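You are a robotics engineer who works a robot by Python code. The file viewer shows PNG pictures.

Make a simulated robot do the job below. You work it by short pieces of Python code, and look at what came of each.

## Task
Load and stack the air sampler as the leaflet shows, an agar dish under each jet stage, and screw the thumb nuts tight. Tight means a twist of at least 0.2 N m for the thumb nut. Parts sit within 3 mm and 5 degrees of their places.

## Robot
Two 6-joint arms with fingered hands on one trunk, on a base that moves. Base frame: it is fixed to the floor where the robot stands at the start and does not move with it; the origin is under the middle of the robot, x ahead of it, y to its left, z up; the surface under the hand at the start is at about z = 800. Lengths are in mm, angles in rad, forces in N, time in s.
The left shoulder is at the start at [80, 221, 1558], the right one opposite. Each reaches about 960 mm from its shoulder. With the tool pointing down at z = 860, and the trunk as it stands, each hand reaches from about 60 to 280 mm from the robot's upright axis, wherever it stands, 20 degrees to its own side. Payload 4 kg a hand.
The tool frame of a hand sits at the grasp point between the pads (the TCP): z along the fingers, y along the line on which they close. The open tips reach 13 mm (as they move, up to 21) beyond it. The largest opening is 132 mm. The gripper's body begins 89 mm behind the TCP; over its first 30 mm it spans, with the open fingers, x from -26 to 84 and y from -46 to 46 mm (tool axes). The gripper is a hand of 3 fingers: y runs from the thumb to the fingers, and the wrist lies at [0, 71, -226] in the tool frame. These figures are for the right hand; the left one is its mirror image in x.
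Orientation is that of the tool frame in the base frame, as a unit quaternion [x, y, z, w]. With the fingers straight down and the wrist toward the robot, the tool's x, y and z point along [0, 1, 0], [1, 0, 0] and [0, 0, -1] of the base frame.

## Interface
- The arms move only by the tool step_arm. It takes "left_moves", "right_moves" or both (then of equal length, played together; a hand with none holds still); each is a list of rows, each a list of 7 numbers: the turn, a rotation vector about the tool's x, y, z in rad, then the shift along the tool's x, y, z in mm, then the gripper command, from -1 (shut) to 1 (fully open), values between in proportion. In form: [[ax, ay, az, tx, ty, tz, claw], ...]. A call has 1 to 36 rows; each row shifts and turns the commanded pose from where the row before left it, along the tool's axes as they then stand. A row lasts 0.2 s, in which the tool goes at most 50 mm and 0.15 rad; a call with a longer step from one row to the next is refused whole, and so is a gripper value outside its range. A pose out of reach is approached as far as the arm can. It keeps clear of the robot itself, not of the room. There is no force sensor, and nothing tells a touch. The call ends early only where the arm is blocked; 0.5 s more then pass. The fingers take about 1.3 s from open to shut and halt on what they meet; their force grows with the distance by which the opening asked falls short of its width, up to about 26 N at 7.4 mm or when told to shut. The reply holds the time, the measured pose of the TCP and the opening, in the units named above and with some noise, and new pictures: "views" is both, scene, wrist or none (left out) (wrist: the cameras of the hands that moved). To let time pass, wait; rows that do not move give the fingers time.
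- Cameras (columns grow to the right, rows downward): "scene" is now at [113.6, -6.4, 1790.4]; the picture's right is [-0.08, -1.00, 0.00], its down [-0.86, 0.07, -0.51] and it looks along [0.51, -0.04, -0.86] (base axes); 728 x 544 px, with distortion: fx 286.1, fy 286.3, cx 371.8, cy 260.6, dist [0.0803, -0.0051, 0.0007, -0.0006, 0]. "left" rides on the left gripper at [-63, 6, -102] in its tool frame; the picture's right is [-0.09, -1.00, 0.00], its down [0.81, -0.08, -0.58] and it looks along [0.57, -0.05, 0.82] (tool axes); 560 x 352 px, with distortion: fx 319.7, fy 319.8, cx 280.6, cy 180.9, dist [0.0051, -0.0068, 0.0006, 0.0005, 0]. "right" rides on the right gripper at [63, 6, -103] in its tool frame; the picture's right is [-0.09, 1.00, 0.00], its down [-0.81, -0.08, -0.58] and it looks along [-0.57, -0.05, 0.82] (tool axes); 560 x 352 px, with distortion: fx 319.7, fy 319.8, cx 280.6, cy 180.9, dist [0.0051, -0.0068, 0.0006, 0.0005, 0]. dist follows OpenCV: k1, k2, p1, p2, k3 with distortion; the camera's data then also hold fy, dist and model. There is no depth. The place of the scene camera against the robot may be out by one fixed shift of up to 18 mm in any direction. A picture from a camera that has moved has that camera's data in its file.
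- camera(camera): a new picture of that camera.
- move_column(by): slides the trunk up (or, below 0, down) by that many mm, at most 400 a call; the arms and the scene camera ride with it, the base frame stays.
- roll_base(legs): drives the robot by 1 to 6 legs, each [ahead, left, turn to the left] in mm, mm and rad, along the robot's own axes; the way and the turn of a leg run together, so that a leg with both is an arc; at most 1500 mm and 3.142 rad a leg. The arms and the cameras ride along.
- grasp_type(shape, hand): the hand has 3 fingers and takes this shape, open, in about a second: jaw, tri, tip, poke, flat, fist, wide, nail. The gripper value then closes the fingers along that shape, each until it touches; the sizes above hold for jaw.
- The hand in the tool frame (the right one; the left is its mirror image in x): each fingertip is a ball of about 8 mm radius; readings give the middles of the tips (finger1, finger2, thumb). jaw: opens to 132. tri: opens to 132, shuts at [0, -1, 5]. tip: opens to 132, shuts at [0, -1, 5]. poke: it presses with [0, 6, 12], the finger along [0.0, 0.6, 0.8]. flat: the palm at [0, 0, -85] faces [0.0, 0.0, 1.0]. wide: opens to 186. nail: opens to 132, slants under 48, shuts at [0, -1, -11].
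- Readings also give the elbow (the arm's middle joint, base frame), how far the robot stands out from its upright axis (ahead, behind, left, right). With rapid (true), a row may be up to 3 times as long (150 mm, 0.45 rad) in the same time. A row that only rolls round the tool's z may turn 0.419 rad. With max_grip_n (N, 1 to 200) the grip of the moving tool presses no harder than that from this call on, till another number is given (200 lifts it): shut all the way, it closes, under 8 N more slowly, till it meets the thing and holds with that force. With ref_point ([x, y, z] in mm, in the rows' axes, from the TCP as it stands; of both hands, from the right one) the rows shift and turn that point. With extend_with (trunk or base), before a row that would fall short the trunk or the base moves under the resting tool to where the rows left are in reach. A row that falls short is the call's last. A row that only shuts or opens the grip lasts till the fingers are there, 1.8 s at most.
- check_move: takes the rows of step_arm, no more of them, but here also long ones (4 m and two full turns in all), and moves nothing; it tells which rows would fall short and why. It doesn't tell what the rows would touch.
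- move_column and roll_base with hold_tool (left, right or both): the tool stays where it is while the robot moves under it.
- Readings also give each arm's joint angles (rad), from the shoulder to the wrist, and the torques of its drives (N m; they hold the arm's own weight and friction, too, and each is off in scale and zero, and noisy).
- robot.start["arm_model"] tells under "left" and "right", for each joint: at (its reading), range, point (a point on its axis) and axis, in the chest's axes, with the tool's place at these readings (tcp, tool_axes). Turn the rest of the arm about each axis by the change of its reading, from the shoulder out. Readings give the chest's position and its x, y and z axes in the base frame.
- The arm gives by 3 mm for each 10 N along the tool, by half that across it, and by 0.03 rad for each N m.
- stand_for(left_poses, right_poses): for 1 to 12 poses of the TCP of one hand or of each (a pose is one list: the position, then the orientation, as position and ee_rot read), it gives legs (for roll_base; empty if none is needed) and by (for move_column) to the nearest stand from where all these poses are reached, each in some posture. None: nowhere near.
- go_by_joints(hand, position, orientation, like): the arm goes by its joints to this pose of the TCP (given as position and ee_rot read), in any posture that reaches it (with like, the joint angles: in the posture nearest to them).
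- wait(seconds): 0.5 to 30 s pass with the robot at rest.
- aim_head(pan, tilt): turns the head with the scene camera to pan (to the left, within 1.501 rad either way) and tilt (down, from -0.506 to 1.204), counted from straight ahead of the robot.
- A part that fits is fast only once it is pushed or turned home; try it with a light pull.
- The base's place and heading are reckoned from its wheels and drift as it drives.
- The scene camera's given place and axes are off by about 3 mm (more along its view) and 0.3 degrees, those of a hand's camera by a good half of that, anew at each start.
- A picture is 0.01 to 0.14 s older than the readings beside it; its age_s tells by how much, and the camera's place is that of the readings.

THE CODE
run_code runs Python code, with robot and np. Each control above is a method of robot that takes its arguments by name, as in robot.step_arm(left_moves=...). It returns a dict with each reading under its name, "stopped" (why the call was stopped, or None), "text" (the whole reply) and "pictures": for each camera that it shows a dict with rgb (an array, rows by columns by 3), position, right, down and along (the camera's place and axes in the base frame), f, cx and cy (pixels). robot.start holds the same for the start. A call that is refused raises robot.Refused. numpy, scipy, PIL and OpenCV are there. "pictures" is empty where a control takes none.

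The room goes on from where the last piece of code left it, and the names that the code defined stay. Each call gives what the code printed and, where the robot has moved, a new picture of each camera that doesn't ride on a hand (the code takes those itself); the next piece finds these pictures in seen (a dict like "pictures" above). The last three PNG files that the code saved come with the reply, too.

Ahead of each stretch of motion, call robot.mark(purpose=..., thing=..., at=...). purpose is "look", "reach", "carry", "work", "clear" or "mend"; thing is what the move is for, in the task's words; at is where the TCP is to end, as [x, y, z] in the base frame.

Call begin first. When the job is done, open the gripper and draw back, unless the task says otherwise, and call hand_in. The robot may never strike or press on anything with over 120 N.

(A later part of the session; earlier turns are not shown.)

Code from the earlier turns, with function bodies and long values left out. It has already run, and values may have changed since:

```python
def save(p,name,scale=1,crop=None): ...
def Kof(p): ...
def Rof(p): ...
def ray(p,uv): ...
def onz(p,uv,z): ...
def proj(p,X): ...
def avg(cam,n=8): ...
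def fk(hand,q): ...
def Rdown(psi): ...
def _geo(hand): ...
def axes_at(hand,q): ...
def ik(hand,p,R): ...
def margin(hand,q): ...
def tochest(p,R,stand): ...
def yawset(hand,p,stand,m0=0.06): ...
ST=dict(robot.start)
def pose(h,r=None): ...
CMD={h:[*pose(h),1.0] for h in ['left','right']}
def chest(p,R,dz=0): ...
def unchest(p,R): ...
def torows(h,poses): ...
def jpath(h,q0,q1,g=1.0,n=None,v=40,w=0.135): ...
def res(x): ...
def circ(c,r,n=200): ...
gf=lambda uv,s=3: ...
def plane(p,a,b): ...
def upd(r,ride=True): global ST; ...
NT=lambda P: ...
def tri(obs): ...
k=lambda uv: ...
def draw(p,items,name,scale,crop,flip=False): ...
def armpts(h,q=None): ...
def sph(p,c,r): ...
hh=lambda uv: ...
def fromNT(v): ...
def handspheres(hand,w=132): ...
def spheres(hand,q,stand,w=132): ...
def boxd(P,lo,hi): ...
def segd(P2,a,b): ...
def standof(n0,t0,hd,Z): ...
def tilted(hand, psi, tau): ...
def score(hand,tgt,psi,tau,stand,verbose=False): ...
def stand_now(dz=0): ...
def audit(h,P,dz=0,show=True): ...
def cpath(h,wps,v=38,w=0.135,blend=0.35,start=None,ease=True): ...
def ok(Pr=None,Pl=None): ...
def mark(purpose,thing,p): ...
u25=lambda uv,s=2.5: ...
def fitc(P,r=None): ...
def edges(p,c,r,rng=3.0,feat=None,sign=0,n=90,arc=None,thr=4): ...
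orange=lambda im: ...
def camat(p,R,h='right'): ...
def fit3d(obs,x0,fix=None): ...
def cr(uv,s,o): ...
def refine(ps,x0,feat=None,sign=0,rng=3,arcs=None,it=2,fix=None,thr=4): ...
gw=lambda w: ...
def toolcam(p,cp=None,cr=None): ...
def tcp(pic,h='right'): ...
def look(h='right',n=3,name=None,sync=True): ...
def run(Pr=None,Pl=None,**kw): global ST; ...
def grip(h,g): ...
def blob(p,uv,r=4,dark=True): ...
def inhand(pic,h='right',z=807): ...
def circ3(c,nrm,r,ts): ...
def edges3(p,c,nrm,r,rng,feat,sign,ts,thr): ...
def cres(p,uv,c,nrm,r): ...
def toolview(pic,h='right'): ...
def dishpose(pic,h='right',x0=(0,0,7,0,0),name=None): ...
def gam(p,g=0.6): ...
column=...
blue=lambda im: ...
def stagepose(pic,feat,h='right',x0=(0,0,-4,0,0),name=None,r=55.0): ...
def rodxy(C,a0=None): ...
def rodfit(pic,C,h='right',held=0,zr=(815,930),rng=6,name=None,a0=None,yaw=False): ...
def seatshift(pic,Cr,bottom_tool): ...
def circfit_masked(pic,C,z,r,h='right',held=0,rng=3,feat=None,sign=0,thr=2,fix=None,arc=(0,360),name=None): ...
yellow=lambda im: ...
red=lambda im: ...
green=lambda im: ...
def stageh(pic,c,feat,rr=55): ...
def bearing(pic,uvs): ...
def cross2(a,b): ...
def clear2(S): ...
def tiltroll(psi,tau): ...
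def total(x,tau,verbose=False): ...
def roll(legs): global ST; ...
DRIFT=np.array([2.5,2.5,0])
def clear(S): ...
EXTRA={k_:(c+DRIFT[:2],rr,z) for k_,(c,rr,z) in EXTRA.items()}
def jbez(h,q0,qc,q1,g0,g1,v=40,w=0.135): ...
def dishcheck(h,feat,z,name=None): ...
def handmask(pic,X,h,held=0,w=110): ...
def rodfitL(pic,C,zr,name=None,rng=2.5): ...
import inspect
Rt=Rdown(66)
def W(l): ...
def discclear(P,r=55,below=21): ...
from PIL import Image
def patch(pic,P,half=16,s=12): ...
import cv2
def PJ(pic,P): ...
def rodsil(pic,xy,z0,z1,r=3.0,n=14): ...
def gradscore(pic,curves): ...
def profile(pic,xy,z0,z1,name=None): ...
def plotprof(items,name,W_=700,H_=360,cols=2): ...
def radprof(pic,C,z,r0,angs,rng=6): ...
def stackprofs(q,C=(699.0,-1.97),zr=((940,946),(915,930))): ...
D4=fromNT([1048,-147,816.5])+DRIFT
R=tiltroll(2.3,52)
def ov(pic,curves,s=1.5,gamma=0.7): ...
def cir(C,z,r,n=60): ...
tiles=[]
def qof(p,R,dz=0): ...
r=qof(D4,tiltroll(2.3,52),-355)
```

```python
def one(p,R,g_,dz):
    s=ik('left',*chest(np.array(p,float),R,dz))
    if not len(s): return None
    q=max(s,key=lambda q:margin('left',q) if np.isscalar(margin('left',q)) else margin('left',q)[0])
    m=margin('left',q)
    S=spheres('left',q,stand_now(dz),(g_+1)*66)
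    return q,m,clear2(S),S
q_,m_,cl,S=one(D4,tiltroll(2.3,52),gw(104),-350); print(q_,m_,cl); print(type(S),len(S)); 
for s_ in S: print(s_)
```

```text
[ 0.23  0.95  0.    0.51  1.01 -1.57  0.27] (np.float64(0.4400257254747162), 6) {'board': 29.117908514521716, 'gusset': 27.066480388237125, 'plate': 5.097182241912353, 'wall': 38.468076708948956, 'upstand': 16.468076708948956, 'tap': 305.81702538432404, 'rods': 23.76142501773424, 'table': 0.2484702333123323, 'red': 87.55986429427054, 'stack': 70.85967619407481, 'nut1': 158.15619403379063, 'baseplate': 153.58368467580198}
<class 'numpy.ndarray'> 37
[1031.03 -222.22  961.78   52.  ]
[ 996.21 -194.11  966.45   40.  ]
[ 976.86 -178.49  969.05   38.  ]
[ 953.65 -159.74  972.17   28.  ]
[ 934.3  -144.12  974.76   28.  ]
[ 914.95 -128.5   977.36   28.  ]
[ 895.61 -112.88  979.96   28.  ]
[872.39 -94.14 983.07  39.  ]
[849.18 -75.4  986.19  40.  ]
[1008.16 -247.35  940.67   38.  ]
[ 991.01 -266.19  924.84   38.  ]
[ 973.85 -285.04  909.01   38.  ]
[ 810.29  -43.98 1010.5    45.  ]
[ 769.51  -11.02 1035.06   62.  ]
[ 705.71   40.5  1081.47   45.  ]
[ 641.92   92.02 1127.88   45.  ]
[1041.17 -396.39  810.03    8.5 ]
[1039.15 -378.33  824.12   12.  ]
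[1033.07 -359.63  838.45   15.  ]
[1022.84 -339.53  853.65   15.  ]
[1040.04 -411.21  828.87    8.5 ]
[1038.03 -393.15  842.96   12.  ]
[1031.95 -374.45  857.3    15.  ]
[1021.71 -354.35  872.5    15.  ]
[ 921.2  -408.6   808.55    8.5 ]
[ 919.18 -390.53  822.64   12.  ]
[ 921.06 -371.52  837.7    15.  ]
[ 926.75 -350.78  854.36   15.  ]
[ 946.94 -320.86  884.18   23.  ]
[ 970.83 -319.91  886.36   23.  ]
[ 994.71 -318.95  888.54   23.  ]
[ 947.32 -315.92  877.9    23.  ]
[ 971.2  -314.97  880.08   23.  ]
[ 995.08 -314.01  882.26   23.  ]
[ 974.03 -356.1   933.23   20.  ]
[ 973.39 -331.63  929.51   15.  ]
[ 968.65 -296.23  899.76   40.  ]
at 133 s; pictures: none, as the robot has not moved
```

```python
def fmt(cl,keys=('board','gusset','plate','upstand','rods','red','stack')): return ' '.join(f"{k[:3]}{cl[k]:.0f}" for k in keys)
for dz in (-335,-345):
  print('dz',dz)
  for t in (-147,-110,-70,-30,0,10):
    for psi in (-10,-4,2.3):
        r=one(fromNT([1048,t,816.5])+DRIFT,tiltroll(psi,52),gw(90),dz)
        if r is None: print(t,psi,'unreach'); continue
        print(t,psi,np.round(r[0],2),'m%.2f'%r[1][0],fmt(r[2]))
for dz in (-320,-335,-345,-359):
  for t in (-20,0,10):
    for psi in (35,42,49,56):
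        r=one(fromNT([1048,t,814.5])+DRIFT,Rdown(psi),gw(102),dz)
        if r is None: print(dz,t,psi,'unreach'); continue
        print(dz,t,psi,np.round(r[0],2),'m%.2f'%r[1][0],fmt(r[2]))
```

```text
dz -335
-147 -10 unreach
-147 -4 unreach
-147 2.3 [ 0.23  1.    0.    0.38  1.01 -1.52  0.2 ] m0.34 boa27 gus27 pla11 ups23 rod53 red88 sta101
-110 -10 unreach
-110 -4 unreach
-110 2.3 [ 0.28  0.87  0.    0.63  1.01 -1.63  0.27] m0.38 boa57 gus23 pla11 ups23 rod18 red70 sta59
-70 -10 unreach
-70 -4 [ 0.34  0.91  0.    0.54  0.97 -1.75  0.14] m0.25 boa89 gus17 pla10 ups23 rod38 red42 sta77
-70 2.3 [ 0.34  0.79  0.    0.77  1.01 -1.71  0.3 ] m0.29 boa88 gus16 pla11 ups23 rod13 red44 sta37
-30 -10 [ 0.4   1.    0.    0.36  0.91 -1.83 -0.03] m0.17 boa114 gus20 pla8 ups22 rod74 red30 sta113
-30 -4 [ 0.4   0.84  0.    0.68  0.97 -1.84  0.16] m0.17 boa113 gus20 pla10 ups23 rod33 red32 sta56
-30 2.3 [ 0.4   0.74  0.    0.87  1.01 -1.79  0.3 ] m0.22 boa102 gus18 pla11 ups23 rod21 red32 sta25
0 -10 [ 0.45  0.93  0.    0.51  0.91 -1.91  0.  ] m0.09 boa129 gus34 pla8 ups22 rod62 red23 sta90
0 -4 [ 0.45  0.8   0.    0.75  0.97 -1.9   0.17] m0.11 boa120 gus31 pla9 ups23 rod39 red24 sta49
0 2.3 [ 0.44  0.71  0.    0.92  1.01 -1.84  0.3 ] m0.17 boa110 gus29 pla11 ups23 rod17 red19 sta22
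10 -10 [ 0.46  0.91  0.    0.55  0.91 -1.93  0.01] m0.07 boa130 gus42 pla8 ups22 rod61 red17 sta87
10 -4 [ 0.46  0.79  0.    0.77  0.97 -1.91  0.16] m0.09 boa124 gus39 pla9 ups23 rod41 red19 sta48
10 2.3 [ 0.46  0.7   0.    0.94 -2.13  1.86 -2.85] m0.15 boa114 gus36 pla11 ups23 rod16 red14 sta22
dz -345
-147 -10 unreach
-147 -4 unreach
-147 2.3 [ 0.23  0.96  0.    0.48  1.01 -1.55  0.25] m0.44 boa28 gus27 pla11 ups23 rod32 red88 sta80
-110 -10 unreach
-110 -4 [ 0.29  1.03  0.    0.34  0.98 -1.66  0.1 ] m0.30 boa57 gus26 pla10 ups23 rod59 red68 sta106
-110 2.3 [ 0.28  0.86  0.    0.68  1.01 -1.65  0.31] m0.36 boa58 gus23 pla11 ups23 rod7 red70 sta46
-70 -10 unreach
-70 -4 [ 0.34  0.9   0.    0.6   0.98 -1.78  0.18] m0.23 boa90 gus17 pla10 ups23 rod26 red42 sta62
-70 2.3 [ 0.34  0.79  0.    0.81  1.01 -1.73  0.33] m0.27 boa88 gus16 pla11 ups23 rod7 red44 sta25
-30 -10 [ 0.4   0.97  0.    0.46  0.93 -1.87  0.02] m0.13 boa114 gus20 pla9 ups22 rod55 red30 sta91
-30 -4 [ 0.4   0.83  0.    0.73  0.98 -1.86  0.2 ] m0.15 boa113 gus20 pla10 ups23 rod26 red32 sta44
-30 2.3 [ 0.4   0.74  0.    0.9   1.01 -1.81  0.33] m0.20 boa102 gus18 pla11 ups23 rod16 red32 sta15
0 -10 [ 0.45  0.91  0.    0.58  0.93 -1.94  0.04] m0.07 boa129 gus35 pla8 ups22 rod50 red23 sta75
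0 -4 [ 0.45  0.8   0.    0.79  0.98 -1.91  0.2 ] m0.09 boa120 gus31 pla9 ups23 rod33 red24 sta39
0 2.3 [ 0.44  0.71  0.    0.95 -2.12  1.86 -2.82] m0.15 boa110 gus29 pla11 ups23 rod13 red19 sta13
10 -10 [ 0.46  0.9   0.    0.6   0.93 -1.96  0.04] m0.05 boa130 gus42 pla8 ups22 rod51 red17 sta73
10 -4 [ 0.46  0.79  0.    0.81  0.98 -1.93  0.19] m0.08 boa124 gus39 pla9 ups23 rod36 red19 sta38
10 2.3 [ 0.46  0.7   0.    0.97 -2.12  1.87 -2.82] m0.13 boa114 gus36 pla11 ups23 rod13 red14 sta13
-320 -20 35 unreach
-320 -20 42 unreach
-320 -20 49 [ 0.25  1.11  0.    0.34  0.7  -1.52  1.45] m0.31 boa22 gus51 pla33 ups35 rod109 red34 sta157
-320 -20 56 [ 0.25  1.01  0.    0.54  0.7  -1.52  1.61] m0.49 boa24 gus58 pla40 ups40 rod74 red30 sta121
-320 0 35 unreach
-320 0 42 [ 0.27  1.13  0.    0.3   0.68 -1.59  1.32] m0.26 boa35 gus39 pla27 ups29 rod118 red23 sta166
-320 0 49 [ 0.27  1.02  0.    0.52 -2.45  1.61 -1.65] m0.40 boa39 gus45 pla33 ups35 rod78 red17 sta125
-320 0 56 [ 0.27  0.96  0.    0.65  0.7  -1.57  1.62] m0.43 boa41 gus52 pla40 ups40 rod57 red12 sta103
-320 10 35 unreach
-320 10 42 [ 0.28  1.07  0.    0.43 -2.46  1.65 -1.79] m0.36 boa44 gus39 pla27 ups30 rod96 red15 sta143
-320 10 49 [ 0.29  0.99  0.    0.58 -2.45  1.64 -1.64] m0.37 boa47 gus45 pla33 ups35 rod69 red9 sta115
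-320 10 56 [ 0.29  0.93  0.    0.69 -2.44  1.6  -1.52] m0.41 boa49 gus51 pla40 ups40 rod52 red4 sta96
-335 -20 35 unreach
-335 -20 42 unreach
-335 -20 49 [ 0.25  1.07  0.    0.46  0.7  -1.58  1.5 ] m0.43 boa24 gus51 pla33 ups35 rod80 red34 sta128
-335 -20 56 [ 0.25  1.    0.    0.61  0.7  -1.56  1.64] m0.45 boa26 gus58 pla40 ups40 rod55 red30 sta102
-335 0 35 unreach
-335 0 42 [ 0.27  1.08  0.    0.44 -2.46  1.67 -1.76] m0.34 boa38 gus39 pla27 ups30 rod85 red23 sta133
-335 0 49 [ 0.27  1.    0.    0.59 -2.44  1.65 -1.62] m0.36 boa40 gus45 pla33 ups35 rod59 red17 sta106
-335 0 56 [ 0.27  0.95  0.    0.7  -2.44  1.61 -1.49] m0.40 boa42 gus52 pla40 ups40 rod41 red12 sta87
-335 10 35 [ 0.28  1.16  0.    0.28  0.66 -1.68  1.23] m0.24 boa42 gus34 pla22 ups25 rod114 red22 sta163
-335 10 42 [ 0.28  1.04  0.    0.52 -2.46  1.7  -1.74] m0.30 boa46 gus39 pla27 ups30 rod73 red15 sta120
-335 10 49 [ 0.29  0.98  0.    0.64 -2.44  1.68 -1.61] m0.33 boa48 gus45 pla33 ups35 rod52 red9 sta98
-335 10 56 [ 0.29  0.93  0.    0.74 -2.44  1.63 -1.49] m0.37 boa50 gus51 pla40 ups40 rod36 red4 sta80
-345 -20 35 unreach
-345 -20 42 [ 0.24  1.19  0.    0.25  0.68 -1.59  1.35] m0.22 boa22 gus44 pla27 ups29 rod113 red40 sta162
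-345 -20 49 [ 0.25  1.06  0.    0.52 -2.44  1.61 -1.61] m0.39 boa26 gus51 pla33 ups35 rod66 red34 sta114
-345 -20 56 [ 0.25  0.99  0.    0.64  0.7  -1.58  1.67] m0.42 boa27 gus58 pla40 ups40 rod44 red30 sta91
-345 0 35 unreach
-345 0 42 [ 0.27  1.07  0.    0.5  -2.45  1.7  -1.73] m0.31 boa39 gus39 pla27 ups30 rod70 red23 sta118
-345 0 49 [ 0.27  1.    0.    0.63 -2.44  1.67 -1.59] m0.33 boa41 gus45 pla33 ups35 rod48 red17 sta94
-345 0 56 [ 0.27  0.95  0.    0.73 -2.44  1.63 -1.47] m0.37 boa43 gus52 pla40 ups40 rod31 red12 sta77
-345 10 35 [ 0.28  1.12  0.    0.4  -2.48  1.74 -1.87] m0.26 boa43 gus34 pla22 ups25 rod89 red21 sta137
-345 10 42 [ 0.28  1.03  0.    0.56 -2.45  1.73 -1.72] m0.27 boa47 gus39 pla27 ups30 rod60 red15 sta107
-345 10 49 [ 0.29  0.98  0.    0.68 -2.44  1.7  -1.59] m0.31 boa49 gus45 pla33 ups35 rod41 red9 sta87
-345 10 56 [ 0.29  0.93  0.    0.77 -2.44  1.66 -1.47] m0.35 boa51 gus51 pla40 ups40 rod27 red4 sta71
-359 -20 35 unreach
-359 -20 42 [ 0.24  1.13  0.    0.41 -2.45  1.66 -1.72] m0.34 boa24 gus44 pla27 ups30 rod78 red39 sta127
-359 -20 49 [ 0.25  1.05  0.    0.58 -2.44  1.65 -1.58] m0.36 boa28 gus51 pla33 ups35 rod49 red34 sta97
-359 -20 56 [ 0.25  0.99  0.    0.69 -2.44  1.62 -1.45] m0.39 boa29 gus58 pla40 ups40 rod29 red30 sta77
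-359 0 35 [ 0.27  1.14  0.    0.39 -2.47  1.75 -1.84] m0.26 boa36 gus33 pla22 ups25 rod83 red29 sta131
-359 0 42 [ 0.27  1.06  0.    0.56 -2.45  1.74 -1.7 ] m0.27 boa41 gus39 pla27 ups30 rod53 red23 sta101
-359 0 49 [ 0.27  1.    0.    0.68 -2.44  1.71 -1.57] m0.30 boa43 gus45 pla33 ups35 rod33 red17 sta80
-359 0 56 [ 0.27  0.95  0.    0.77 -2.44  1.66 -1.44] m0.34 boa44 gus52 pla40 ups40 rod18 red12 sta63
-359 10 35 [ 0.28  1.1   0.    0.48 -2.47  1.79 -1.83] m0.21 boa45 gus34 pla22 ups25 rod68 red21 sta116
-359 10 42 [ 0.28  1.03  0.    0.62 -2.45  1.77 -1.69] m0.24 boa49 gus39 pla27 ups30 rod45 red15 sta92
-359 10 49 [ 0.29  0.98  0.    0.72 -2.44  1.73 -1.56] m0.28 boa51 gus45 pla33 ups35 rod28 red9 sta73
-359 10 56 [ 0.29  0.93  0.    0.8  -2.44  1.68 -1.44] m0.32 boa52 gus51 pla40 ups40 rod15 red4 sta58
at 133 s; pictures: none, as the robot has not moved
```

```python
def NTd(n,t,z): return fromNT([n,t,z])+DRIFT
DZ=-340
Rpre=tiltroll(0,52); pre=NTd(1048,-105,862)
go=gw(104)
# high path
p0=CMD['left'][0]
wps=W([([699.6,-2.2,900],Rt,gw(118),10),([699.6,-2.2,972],Rt,gw(118),30),(fromNT([850,178,1010]),Rdown(70),gw(112)),(fromNT([985,140,1115]),tilted('left',45,15),go),(pre+[0,0,-DZ],Rpre,go)])
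Pin=cpath('left',wps,start=(p0,Rt,gw(118)))
audit('left',Pin)
for p,R,_ in Pin:
    r=one(p,R,go,0); print(np.round(NT(p)).ravel(),np.round(r[0],2),'m%.2f'%r[1][0],fmt(r[2],('board','wall','rods','tap')))
ok(Pl=Pin)
for dz in np.linspace(0,DZ,12):
    r=one(pre+[0,0,dz-DZ],Rpre,go,dz); print(round(dz),'m%.2f'%r[1][0],fmt(r[2],('board','gusset','wall','upstand','rods','stack')))
for dz in (-70,-90,-110,-130):
    print(dz,'red',[ (psi, None if (r:=one([1018.5,-128.6,818],Rdown(psi),gw(120),dz)) is None else (round(r[1][0],2),round(r[0][3],2))) for psi in (60,75,90,105)])
    print('   samp',[ (z, None if (r:=one([699.6,-2,z],Rdown(66),gw(100),dz)) is None else (round(r[1][0],2),round(r[0][3],2))) for z in (915,960,995)])
```

```text
left 22 rows; joint margin 0.14 (j6) max dq 0.16 {'board': 42, 'wall': 38, 'rods': 9, 'table': 85, 'stack': 2, 'baseplate': 73}
[677. 173. 898.] [ 0.35 -0.33  0.    1.77  0.7  -1.39  1.6 ] m0.62 boa155 wal396 rod10 tap281
[678. 173. 915.] [ 0.35 -0.34  0.    1.83  0.7  -1.43  1.63] m0.58 boa163 wal396 rod12 tap285
[678. 173. 942.] [ 0.35 -0.35  0.    1.92  0.69 -1.49  1.68] m0.52 boa176 wal396 rod16 tap292
[688. 173. 966.] [ 0.36 -0.32  0.    1.97  0.69 -1.55  1.72] m0.46 boa179 wal385 rod29 tap297
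[715. 174. 980.] [ 0.39 -0.26  0.    1.96 -2.45  1.6  -1.4 ] m0.40 boa164 wal359 rod56 tap294
[752. 175. 988.] [ 0.42 -0.16  0.    1.9  -2.45  1.64 -1.39] m0.37 boa138 wal322 rod55 tap289
[789. 176. 996.] [ 0.45 -0.07  0.    1.83 -2.44  1.67 -1.39] m0.34 boa114 wal285 rod67 tap287
[ 825.  177. 1005.] [ 0.47  0.02  0.    1.76 -2.44  1.68 -1.38] m0.32 boa92 wal249 rod92 tap290
[ 859.  174. 1020.] [ 0.48  0.11  0.    1.7  -2.43  1.71 -1.41] m0.30 boa76 wal218 rod124 tap294
[ 889.  167. 1040.] [ 0.48  0.18  0.    1.66 -2.42  1.75 -1.48] m0.25 boa64 wal193 rod157 tap292
[ 918.  159. 1063.] [ 0.48  0.26  0.    1.62 -2.4   1.8  -1.56] m0.21 boa53 wal171 rod190 tap293
[ 947.  151. 1086.] [ 0.48  0.33  0.    1.57 -2.38  1.84 -1.65] m0.17 boa43 wal149 rod223 tap295
[ 973.  139. 1107.] [ 0.48  0.41  0.    1.51 -2.36  1.86 -1.74] m0.14 boa43 wal130 rod234 tap300
[ 990.  117. 1122.] [ 0.46  0.45  0.    1.47 -2.33  1.87 -1.83] m0.14 boa49 wal113 rod242 tap306
[ 999.   86. 1134.] [ 0.44  0.49  0.    1.43 -2.29  1.85 -1.93] m0.15 boa61 wal100 rod248 tap310
[1008.   55. 1146.] [ 0.41  0.52  0.    1.38 -2.25  1.84 -2.04] m0.17 boa73 wal88 rod255 tap316
[1016.   24. 1157.] [ 0.39  0.57  0.    1.31 -2.21  1.83 -2.15] m0.18 boa85 wal77 rod265 tap324
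[1024.   -8. 1168.] [ 0.36  0.62  0.    1.23 -2.18  1.81 -2.28] m0.20 boa97 wal66 rod279 tap334
[1033.  -39. 1179.] [ 0.34  0.68  0.    1.12 -2.15  1.8  -2.42] m0.21 boa108 wal56 rod297 tap348
[1041.  -71. 1191.] [ 0.31  0.76  0.    0.98 -2.13  1.78 -2.58] m0.23 boa119 wal47 rod319 tap367
[1047.  -93. 1199.] [ 0.29  0.83  0.    0.84 -2.12  1.76 -2.71] m0.25 boa127 wal41 rod338 tap385
[1050. -102. 1202.] [ 0.29  0.87  0.    0.78  1.02 -1.75  0.37] m0.26 boa130 wal38 rod348 tap394
0 m0.26 boa130 gus211 wal38 ups328 rod348 sta393
-31 m0.26 boa101 gus185 wal38 ups297 rod317 sta362
-62 m0.26 boa75 gus159 wal38 ups266 rod286 sta331
-93 m0.26 boa52 gus135 wal38 ups236 rod255 sta301
-124 m0.26 boa34 gus112 wal38 ups205 rod225 sta270
-155 m0.26 boa25 gus90 wal38 ups174 rod194 sta239
-185 m0.26 boa27 gus75 wal38 ups144 rod164 sta208
-216 m0.26 boa30 gus64 wal38 ups114 rod133 sta177
-247 m0.26 boa35 gus56 wal38 ups84 rod103 sta146
-278 m0.26 boa39 gus48 wal38 ups55 rod73 sta115
-309 m0.26 boa45 gus40 wal38 ups29 rod43 sta85
-340 m0.26 boa56 gus32 wal38 ups18 rod15 sta54
-70 red [(60, None), (75, None), (90, None), (105, (np.float64(0.45), np.float64(0.48)))]
   samp [(915, (np.float64(0.43), np.float64(2.05))), (960, (np.float64(0.32), np.float64(2.17))), (995, (np.float64(0.24), np.float64(2.26)))]
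-90 red [(60, None), (75, None), (90, (np.float64(0.46), np.float64(0.5))), (105, (np.float64(0.64), np.float64(0.68)))]
   samp [(915, (np.float64(0.38), np.float64(2.1))), (960, (np.float64(0.28), np.float64(2.22))), (995, (np.float64(0.19), np.float64(2.3)))]
-110 red [(60, None), (75, (np.float64(0.42), np.float64(0.45))), (90, (np.float64(0.64), np.float64(0.68))), (105, (np.float64(0.77), np.float64(0.81)))]
   samp [(915, (np.float64(0.33), np.float64(2.16))), (960, (np.float64(0.23), np.float64(2.27))), (995, (np.float64(0.14), np.float64(2.35)))]
-130 red [(60, (np.float64(0.3), np.float64(0.34))), (75, (np.float64(0.61), np.float64(0.64))), (90, (np.float64(0.77), np.float64(0.8))), (105, (np.float64(0.88), np.float64(0.91)))]
   samp [(915, (np.float64(0.29), np.float64(2.21))), (960, (np.float64(0.18), np.float64(2.32))), (995, (np.float64(0.09), np.float64(2.39)))]
at 133 s; pictures: scene
```

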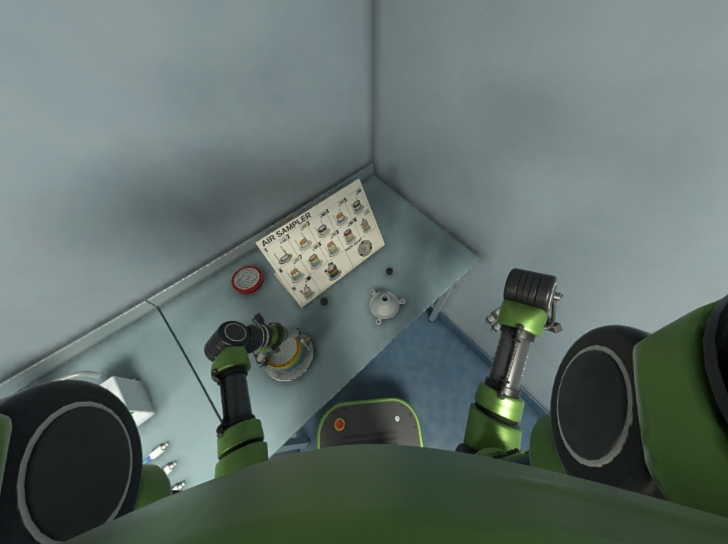

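```python
Rpre=tiltroll(-3.5,52); pre=NTd(1048,-105,856)
for s in np.linspace(0,1,5):
    r=one(pre+(D4-pre)*s,tiltroll(-3.5+5.8*s,52),go,DZ); print(np.round(r[0],2),'m%.2f'%r[1][0],fmt(r[2]))
for dz in np.linspace(0,DZ,8):
    r=one(pre+[0,0,dz-DZ],Rpre,go,dz); print(round(dz),'m%.2f'%r[1][0],fmt(r[2],('board','gusset','wall','upstand','rods','stack')))
p0=CMD['left'][0].copy(); p1=p0+[0,0,1.2]
wps=W([([699.6,-2.2,902],Rt,gw(118),10),([699.6,-2.2,974],Rt,gw(118),30),(fromNT([850,178,1010]),Rdown(70),gw(112)),(fromNT([985,140,1115]),tilted('left',45,15),go),(pre+[0,0,-DZ],Rpre,go)])
Pin=cpath('left',wps,start=(p1,Rt,gw(118)))
Prel=[(p1,Rt,gw(103)),(p1,Rt,gw(118))]
audit('left',Pin); ok(Pl=Prel+Pin)
```

```text
[ 0.29  0.93  0.    0.64  1.   -1.77  0.27] m0.24 boa58 gus31 pla39 ups17 rod32 red95 sta75
[ 0.28  0.93  0.    0.61  1.   -1.71  0.27] m0.29 boa51 gus33 pla30 ups16 rod31 red93 sta76
[ 0.26  0.94  0.    0.56  1.   -1.66  0.26] m0.35 boa44 gus32 pla21 ups16 rod32 red94 sta78
[ 0.24  0.95  0.    0.51  1.01 -1.6   0.25] m0.41 boa36 gus29 pla12 ups16 rod35 red93 sta82
[ 0.23  0.98  0.    0.43  1.01 -1.54  0.23] m0.40 boa28 gus27 pla5 ups16 rod42 red88 sta89
0 m0.24 boa124 gus204 wal32 ups322 rod364 sta413
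-49 m0.24 boa80 gus164 wal32 ups274 rod317 sta365
-97 m0.24 boa45 gus125 wal32 ups225 rod271 sta317
-146 m0.24 boa26 gus92 wal32 ups177 rod222 sta268
-194 m0.24 boa35 gus70 wal32 ups129 rod174 sta220
-243 m0.24 boa41 gus57 wal32 ups82 rod126 sta171
-291 m0.24 boa47 gus44 wal32 ups37 rod79 sta123
-340 m0.24 boa58 gus31 wal32 ups17 rod32 sta75
left 22 rows; joint margin 0.14 (j6) max dq 0.17 {'board': 42, 'wall': 32, 'rods': 9, 'table': 86, 'stack': 2, 'baseplate': 74}
at 133 s; pictures: scene
```

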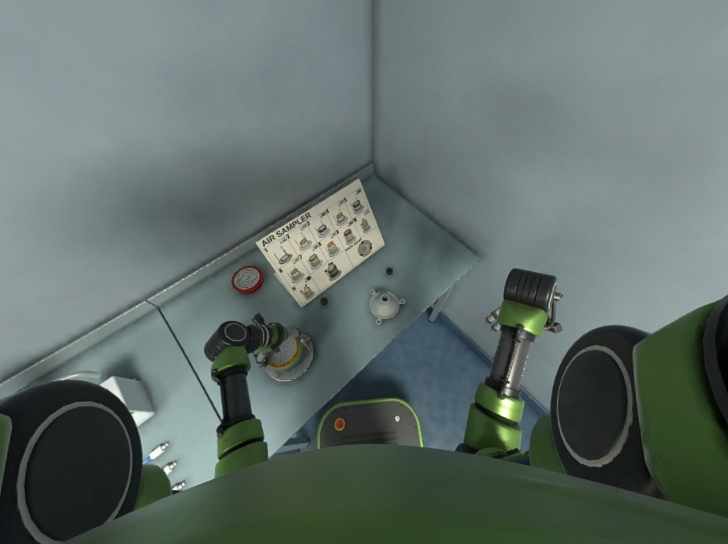

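```python
mark('clear','yellow jet stage',[699.6,-2.2,974])
Pup=cpath('left',W([([699.6,-2.2,902],Rt,gw(118),10),([699.6,-2.2,974],Rt,gw(118),34)]),start=(p1,Rt,gw(118)))
run(Pl=Prel+Pup)
Y4=pic=look('left',4,'l.png')
x=circfit_masked(pic,np.array([699.6,-1.2]),899.3,55,'left',held=0,feat=yellow,fix={3:55},name='g.png'); print(x)
stackprofs(Y4,C=x[0][:2])
```

```text
left t 136.3 read [700.5  -1.8 973.2] w 117.7 tips [[-12.3, 66.4, 5.3], [12.2, 66.4, 5.2], [-0.1, -68.4, 3.6]]
  left tcp [699.38  -1.04 974.09] off aim [-0.22  1.16  0.09] deg [ 0.09  0.25 -0.05]
(array([698.24,   0.01, 898.54,  55.  ]), 0.07, 177)
at 136 s; pictures: scene, l.png, g.png, pf.png
```

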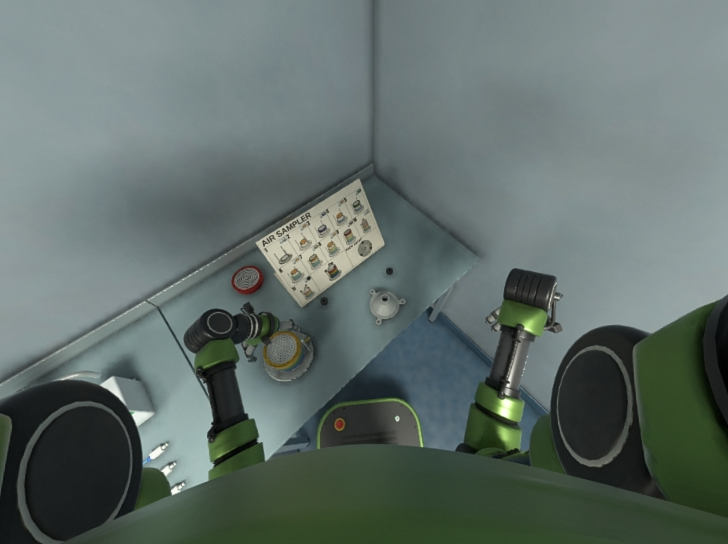

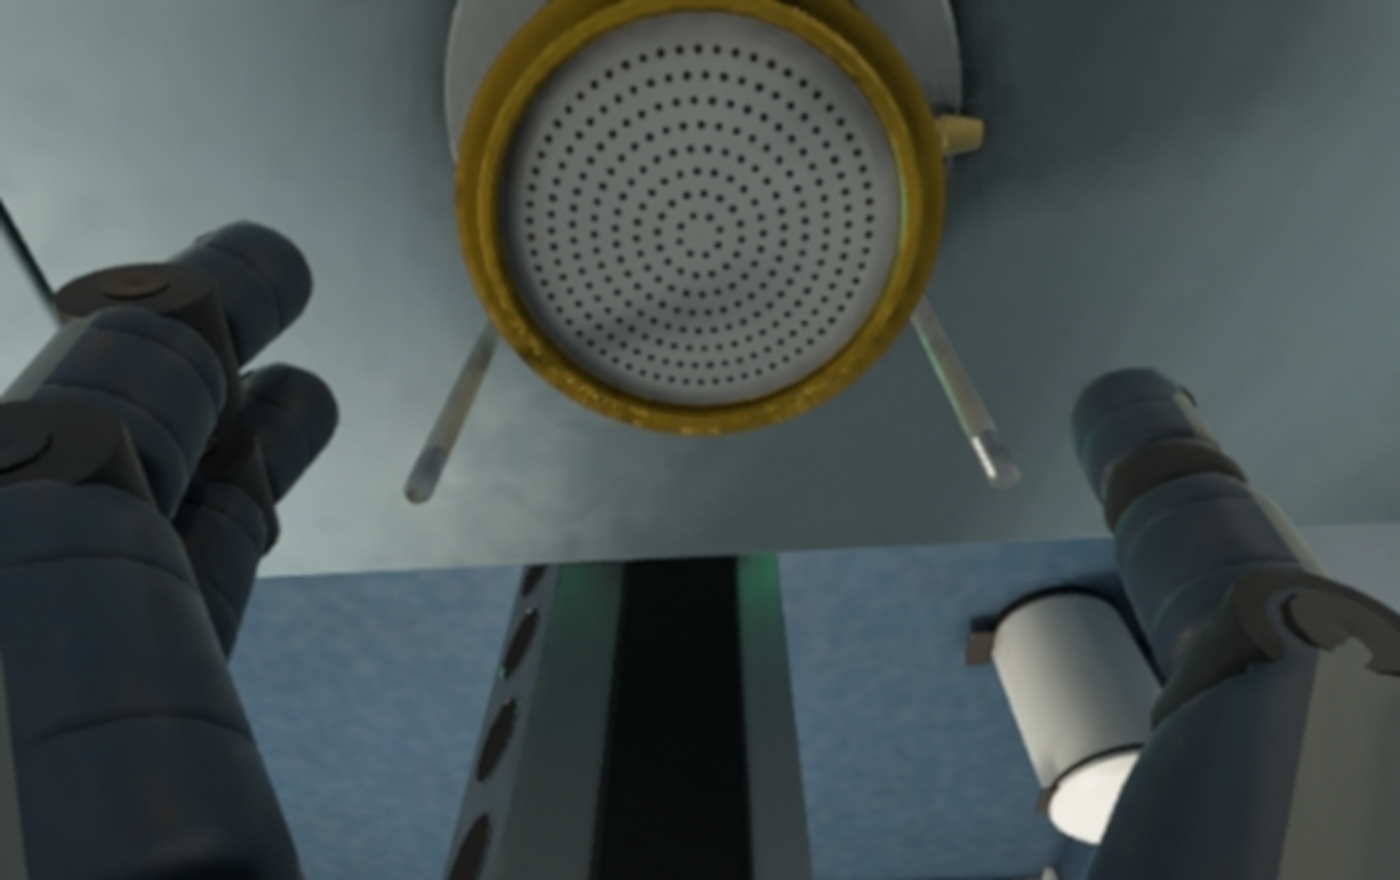

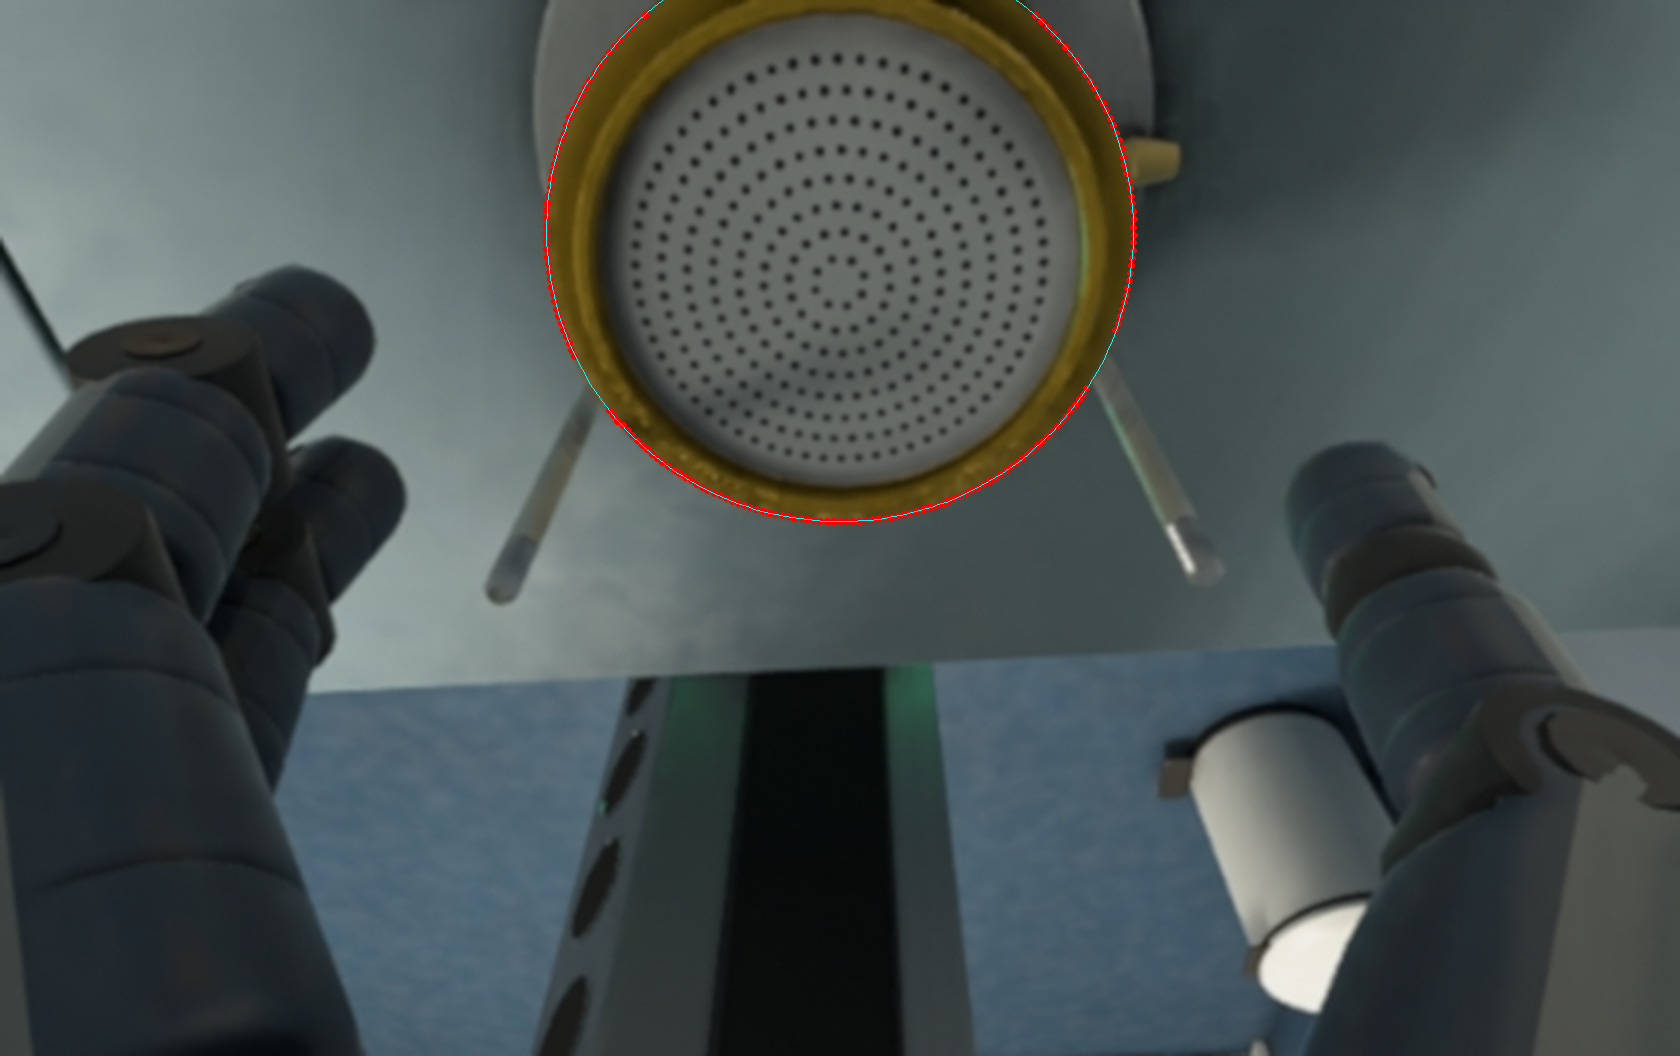

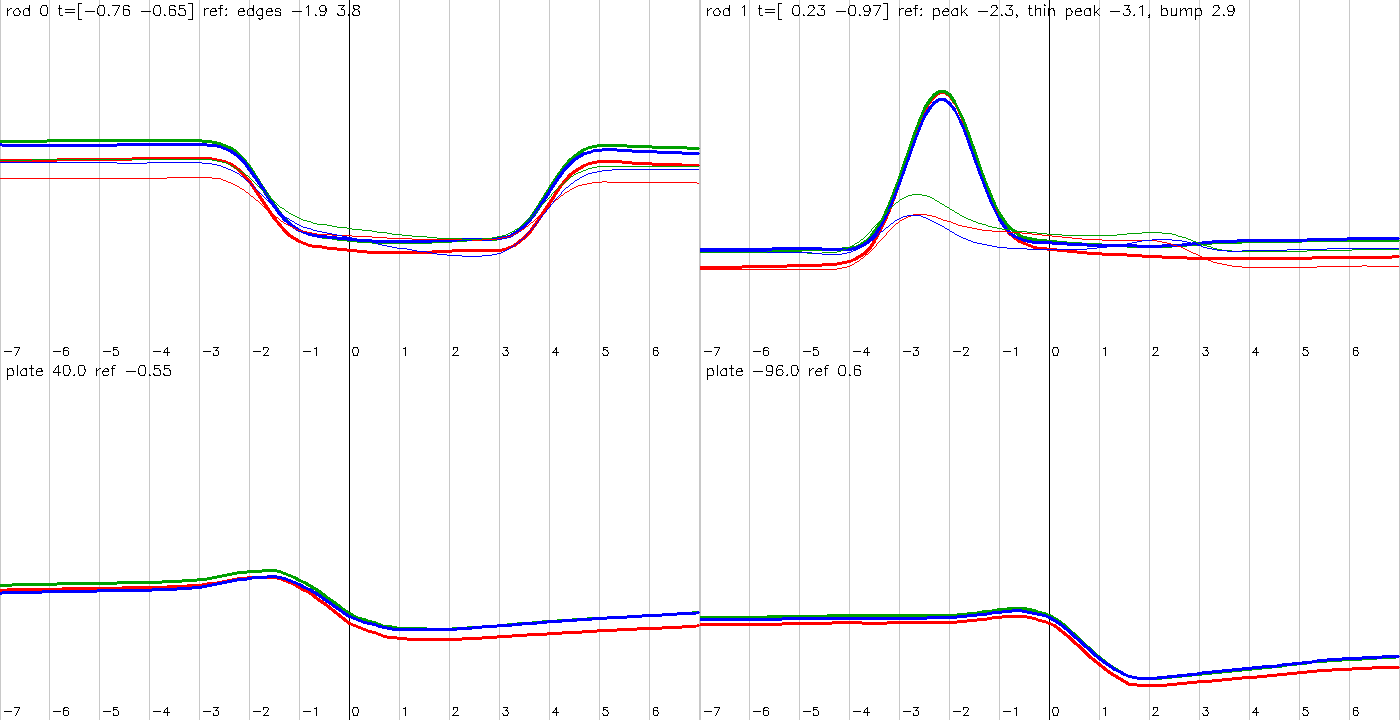

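```python
wps=W([(fromNT([850,178,1012]),Rdown(70),gw(112)),(fromNT([985,140,1115]),tilted('left',45,15),go),(pre+[0,0,-DZ],Rpre,go)])
Pin=cpath('left',wps)
audit('left',Pin); ok(Pl=Pin)
mark('reach','agar dish',D4)
run(Pl=Pin)
print(ST['chest position'],ST['left_joint angles'],ST['left_elbow'])
M1=pic=look('left',4,'l.png')
Image.fromarray(ov(pic,[(cir(D4,814,45),(255,0,0)),([NTd(968,-42,801),NTd(883,-42,977)],(0,255,255)),([NTd(980,47,801),NTd(980,-300,801)],(0,255,0)),([NTd(1138,100,857),NTd(1138,-300,857)],(255,255,0)),([NTd(941,47,1062),NTd(941,-200,1062)],(255,0,255))],2.5)).save('l.png')
```

```text
left 19 rows; joint margin 0.14 (j6) max dq 0.17 {'board': 42, 'wall': 32, 'rods': 33, 'stack': 61}
left t 141.5 read [ 990.2 -363.1 1196.7] w 102.8 tips [[-12.0, 59.7, 4.4], [11.5, 60.0, 5.3], [0.0, -61.2, 4.2]]
[298.3, 115.9, 1570.3] [0.293, 0.881, 0.0, 0.745, 1.011, -1.794, 0.316] [775.1, 10.5, 1363.1]
  left tcp [ 989.42 -363.04 1197.06] off aim [-1.53 -1.81  1.06] deg [ 0.01 -0.06  0.05]
at 141 s; pictures: scene, l.png
```

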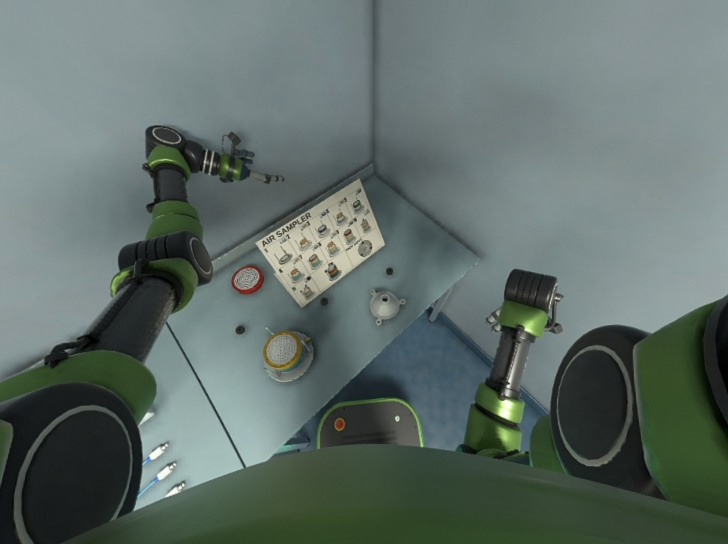

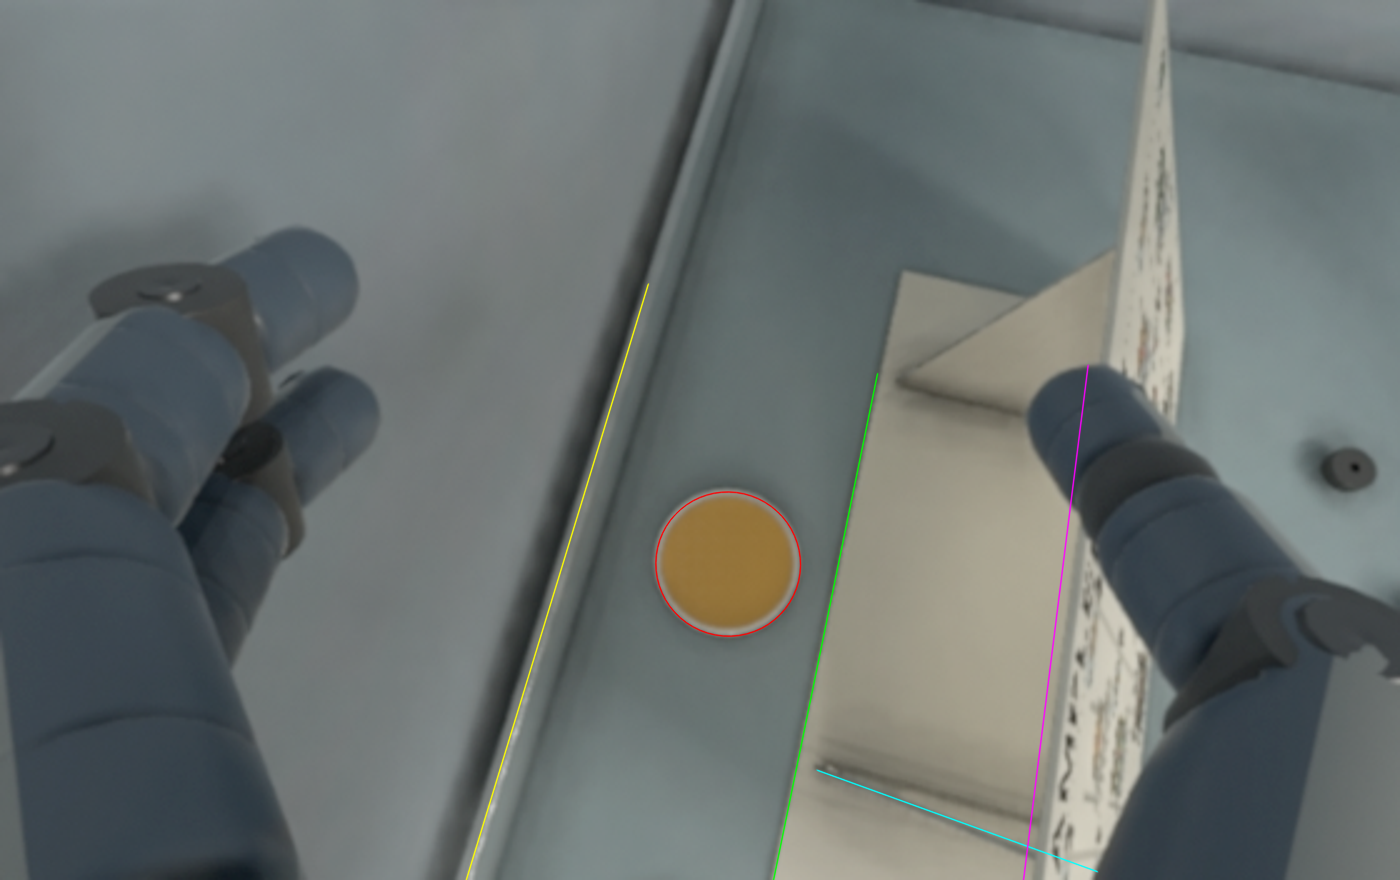

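```python
column(DZ)
print(ST['chest position'],ST['left_joint angles'],ST['left_elbow'])
M2=pic=look('left',4,'l.png')
x=circfit_masked(pic,D4[:2],808,41.5,'left',held=0,feat=orange,rng=6,fix={2:808},name='g.png'); print(x)
print(NT(np.r_[x[0][:2],0]))
```

```text
{'time': 146.3, 'stopped': None, 'chest position': [297.1, 115.5, 1233.8], 'right_position': [187.3, -391.9, 729.3], 'left_position': [989.3, -363.1, 855.5]}
[297.1, 115.5, 1233.8] [0.291, 0.885, 0.0, 0.728, 1.009, -1.787, 0.305] [773.4, 11.1, 1029.3]
  left tcp [ 989.1  -362.95  856.13] off aim [-0.32  0.08 -0.93] deg [ 0.04  0.03 -0.09]
(array([ 980.71, -402.2 ,  808.  ,   41.72]), 0.37, 227)
[[1049.88 -144.15    0.  ]]
at 146 s; pictures: scene, l.png, g.png
```

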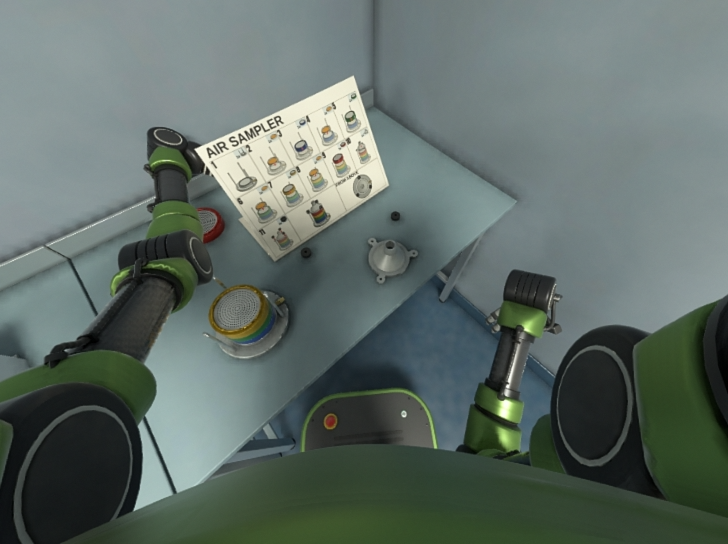

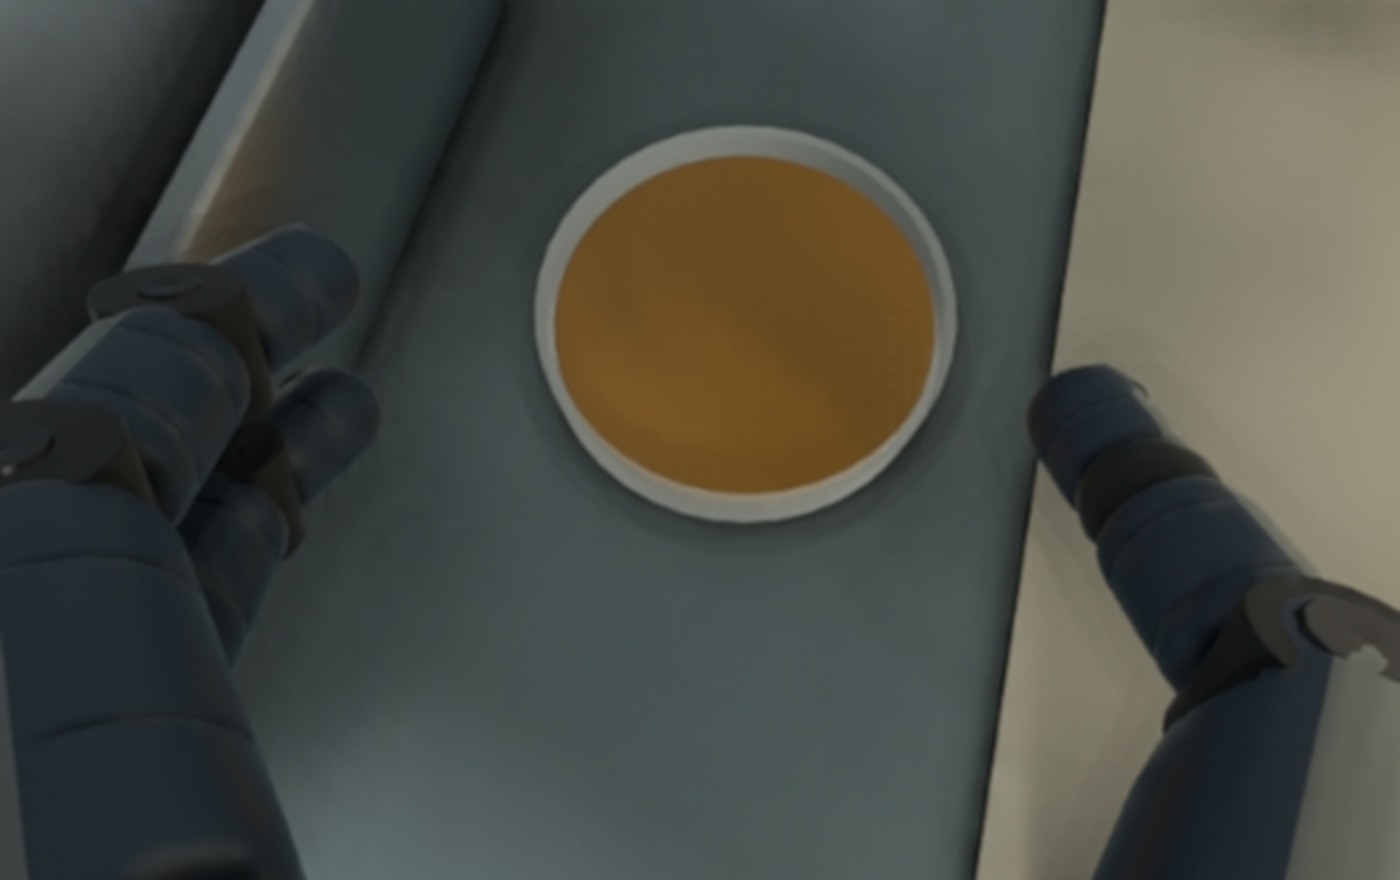

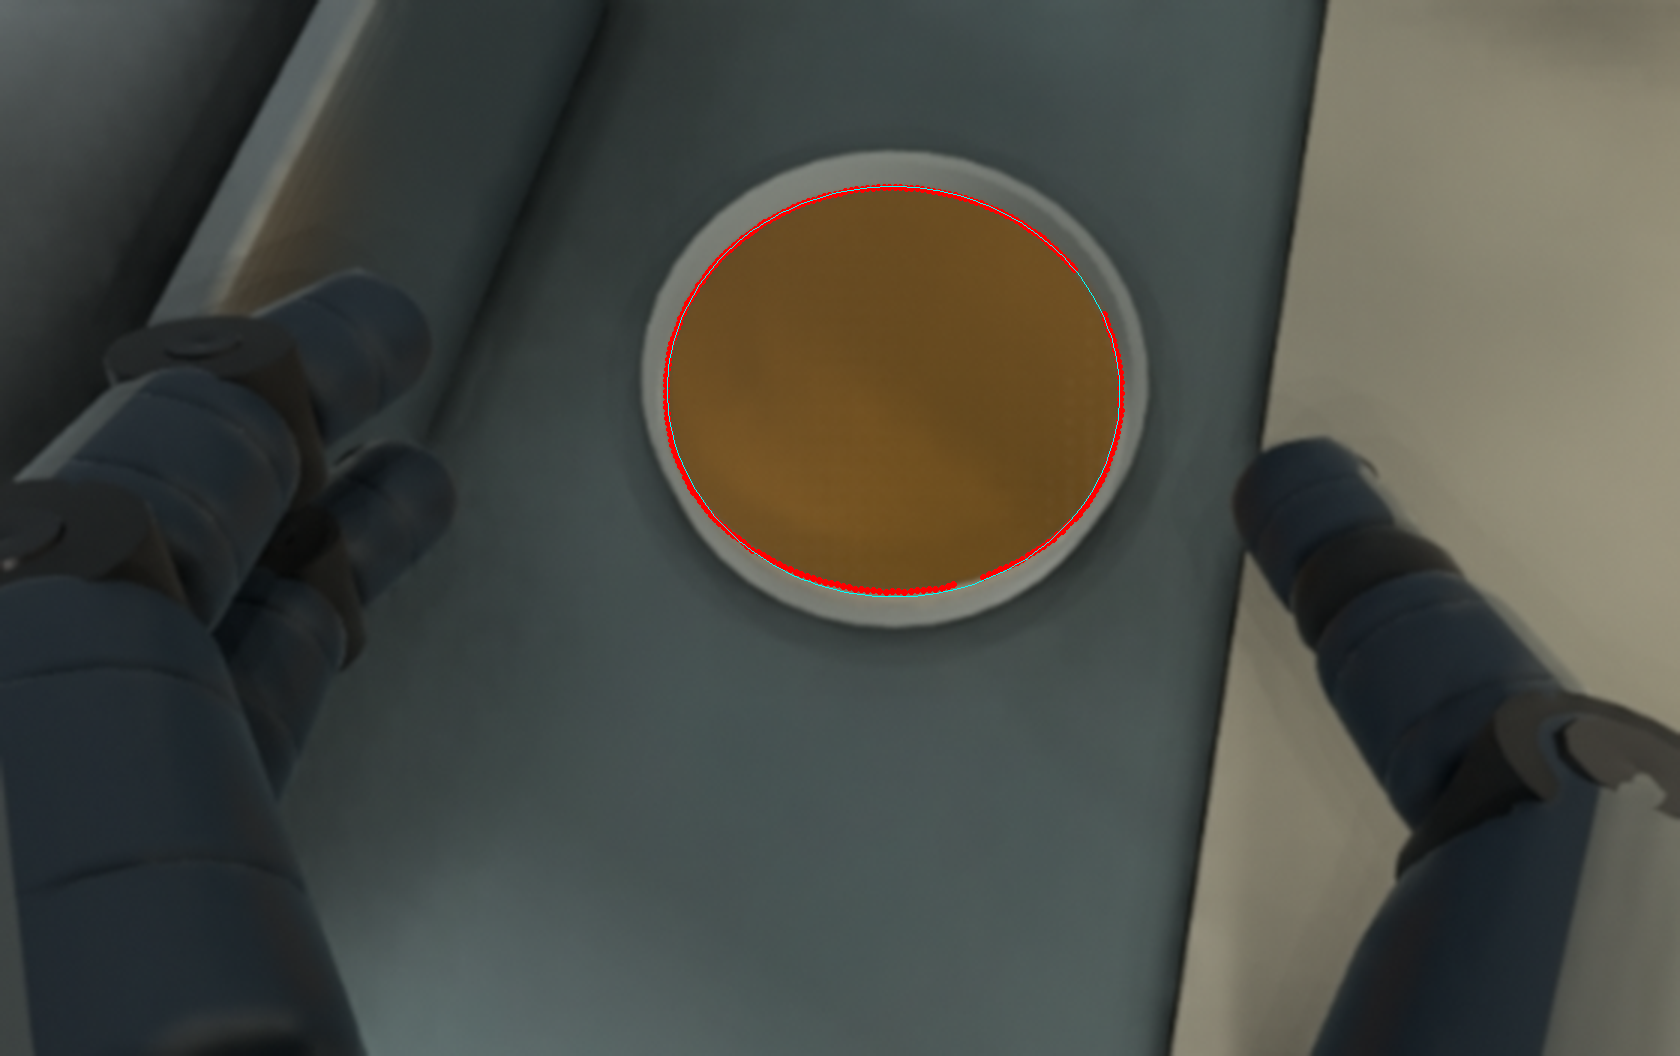

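```python
SL=avg('scene',8); save(SL,'s.png',4,(180,60,480,320))
x=circfit_masked(M2,D4[:2],814,45,'left',held=0,rng=3,fix={2:813.6},arc=(170,370),name='g.png'); print(x)
D4=np.array([980.6,-402.4,817.2]); Rg4=tiltroll(2.3,52)
P=cpath('left',W([(D4+np.array([2.5,10,13]),tiltroll(1,52),go,14),(D4,Rg4,go,8)]))
audit('left',P); ok(Pl=P)
for p,R,_ in P: print(np.round(p,1))
```

```text
(array([ 980.75, -402.51,  813.6 ,   45.26]), 0.08, 225)
left 7 rows; joint margin 0.25 (j6) max dq 0.05 {'board': 27, 'gusset': 28, 'plate': 7, 'wall': 34, 'upstand': 16, 'rods': 30, 'table': 2, 'red': 90, 'stack': 74}
[ 988.5 -365.8  853.6]
[ 987.  -373.1  847.2]
[ 985.  -383.2  838.2]
[ 983.2 -391.7  830.1]
[ 981.8 -397.7  823.3]
[ 980.9 -401.1  818.9]
[ 980.6 -402.4  817.2]
at 146 s; pictures: scene, s.png, g.png
```

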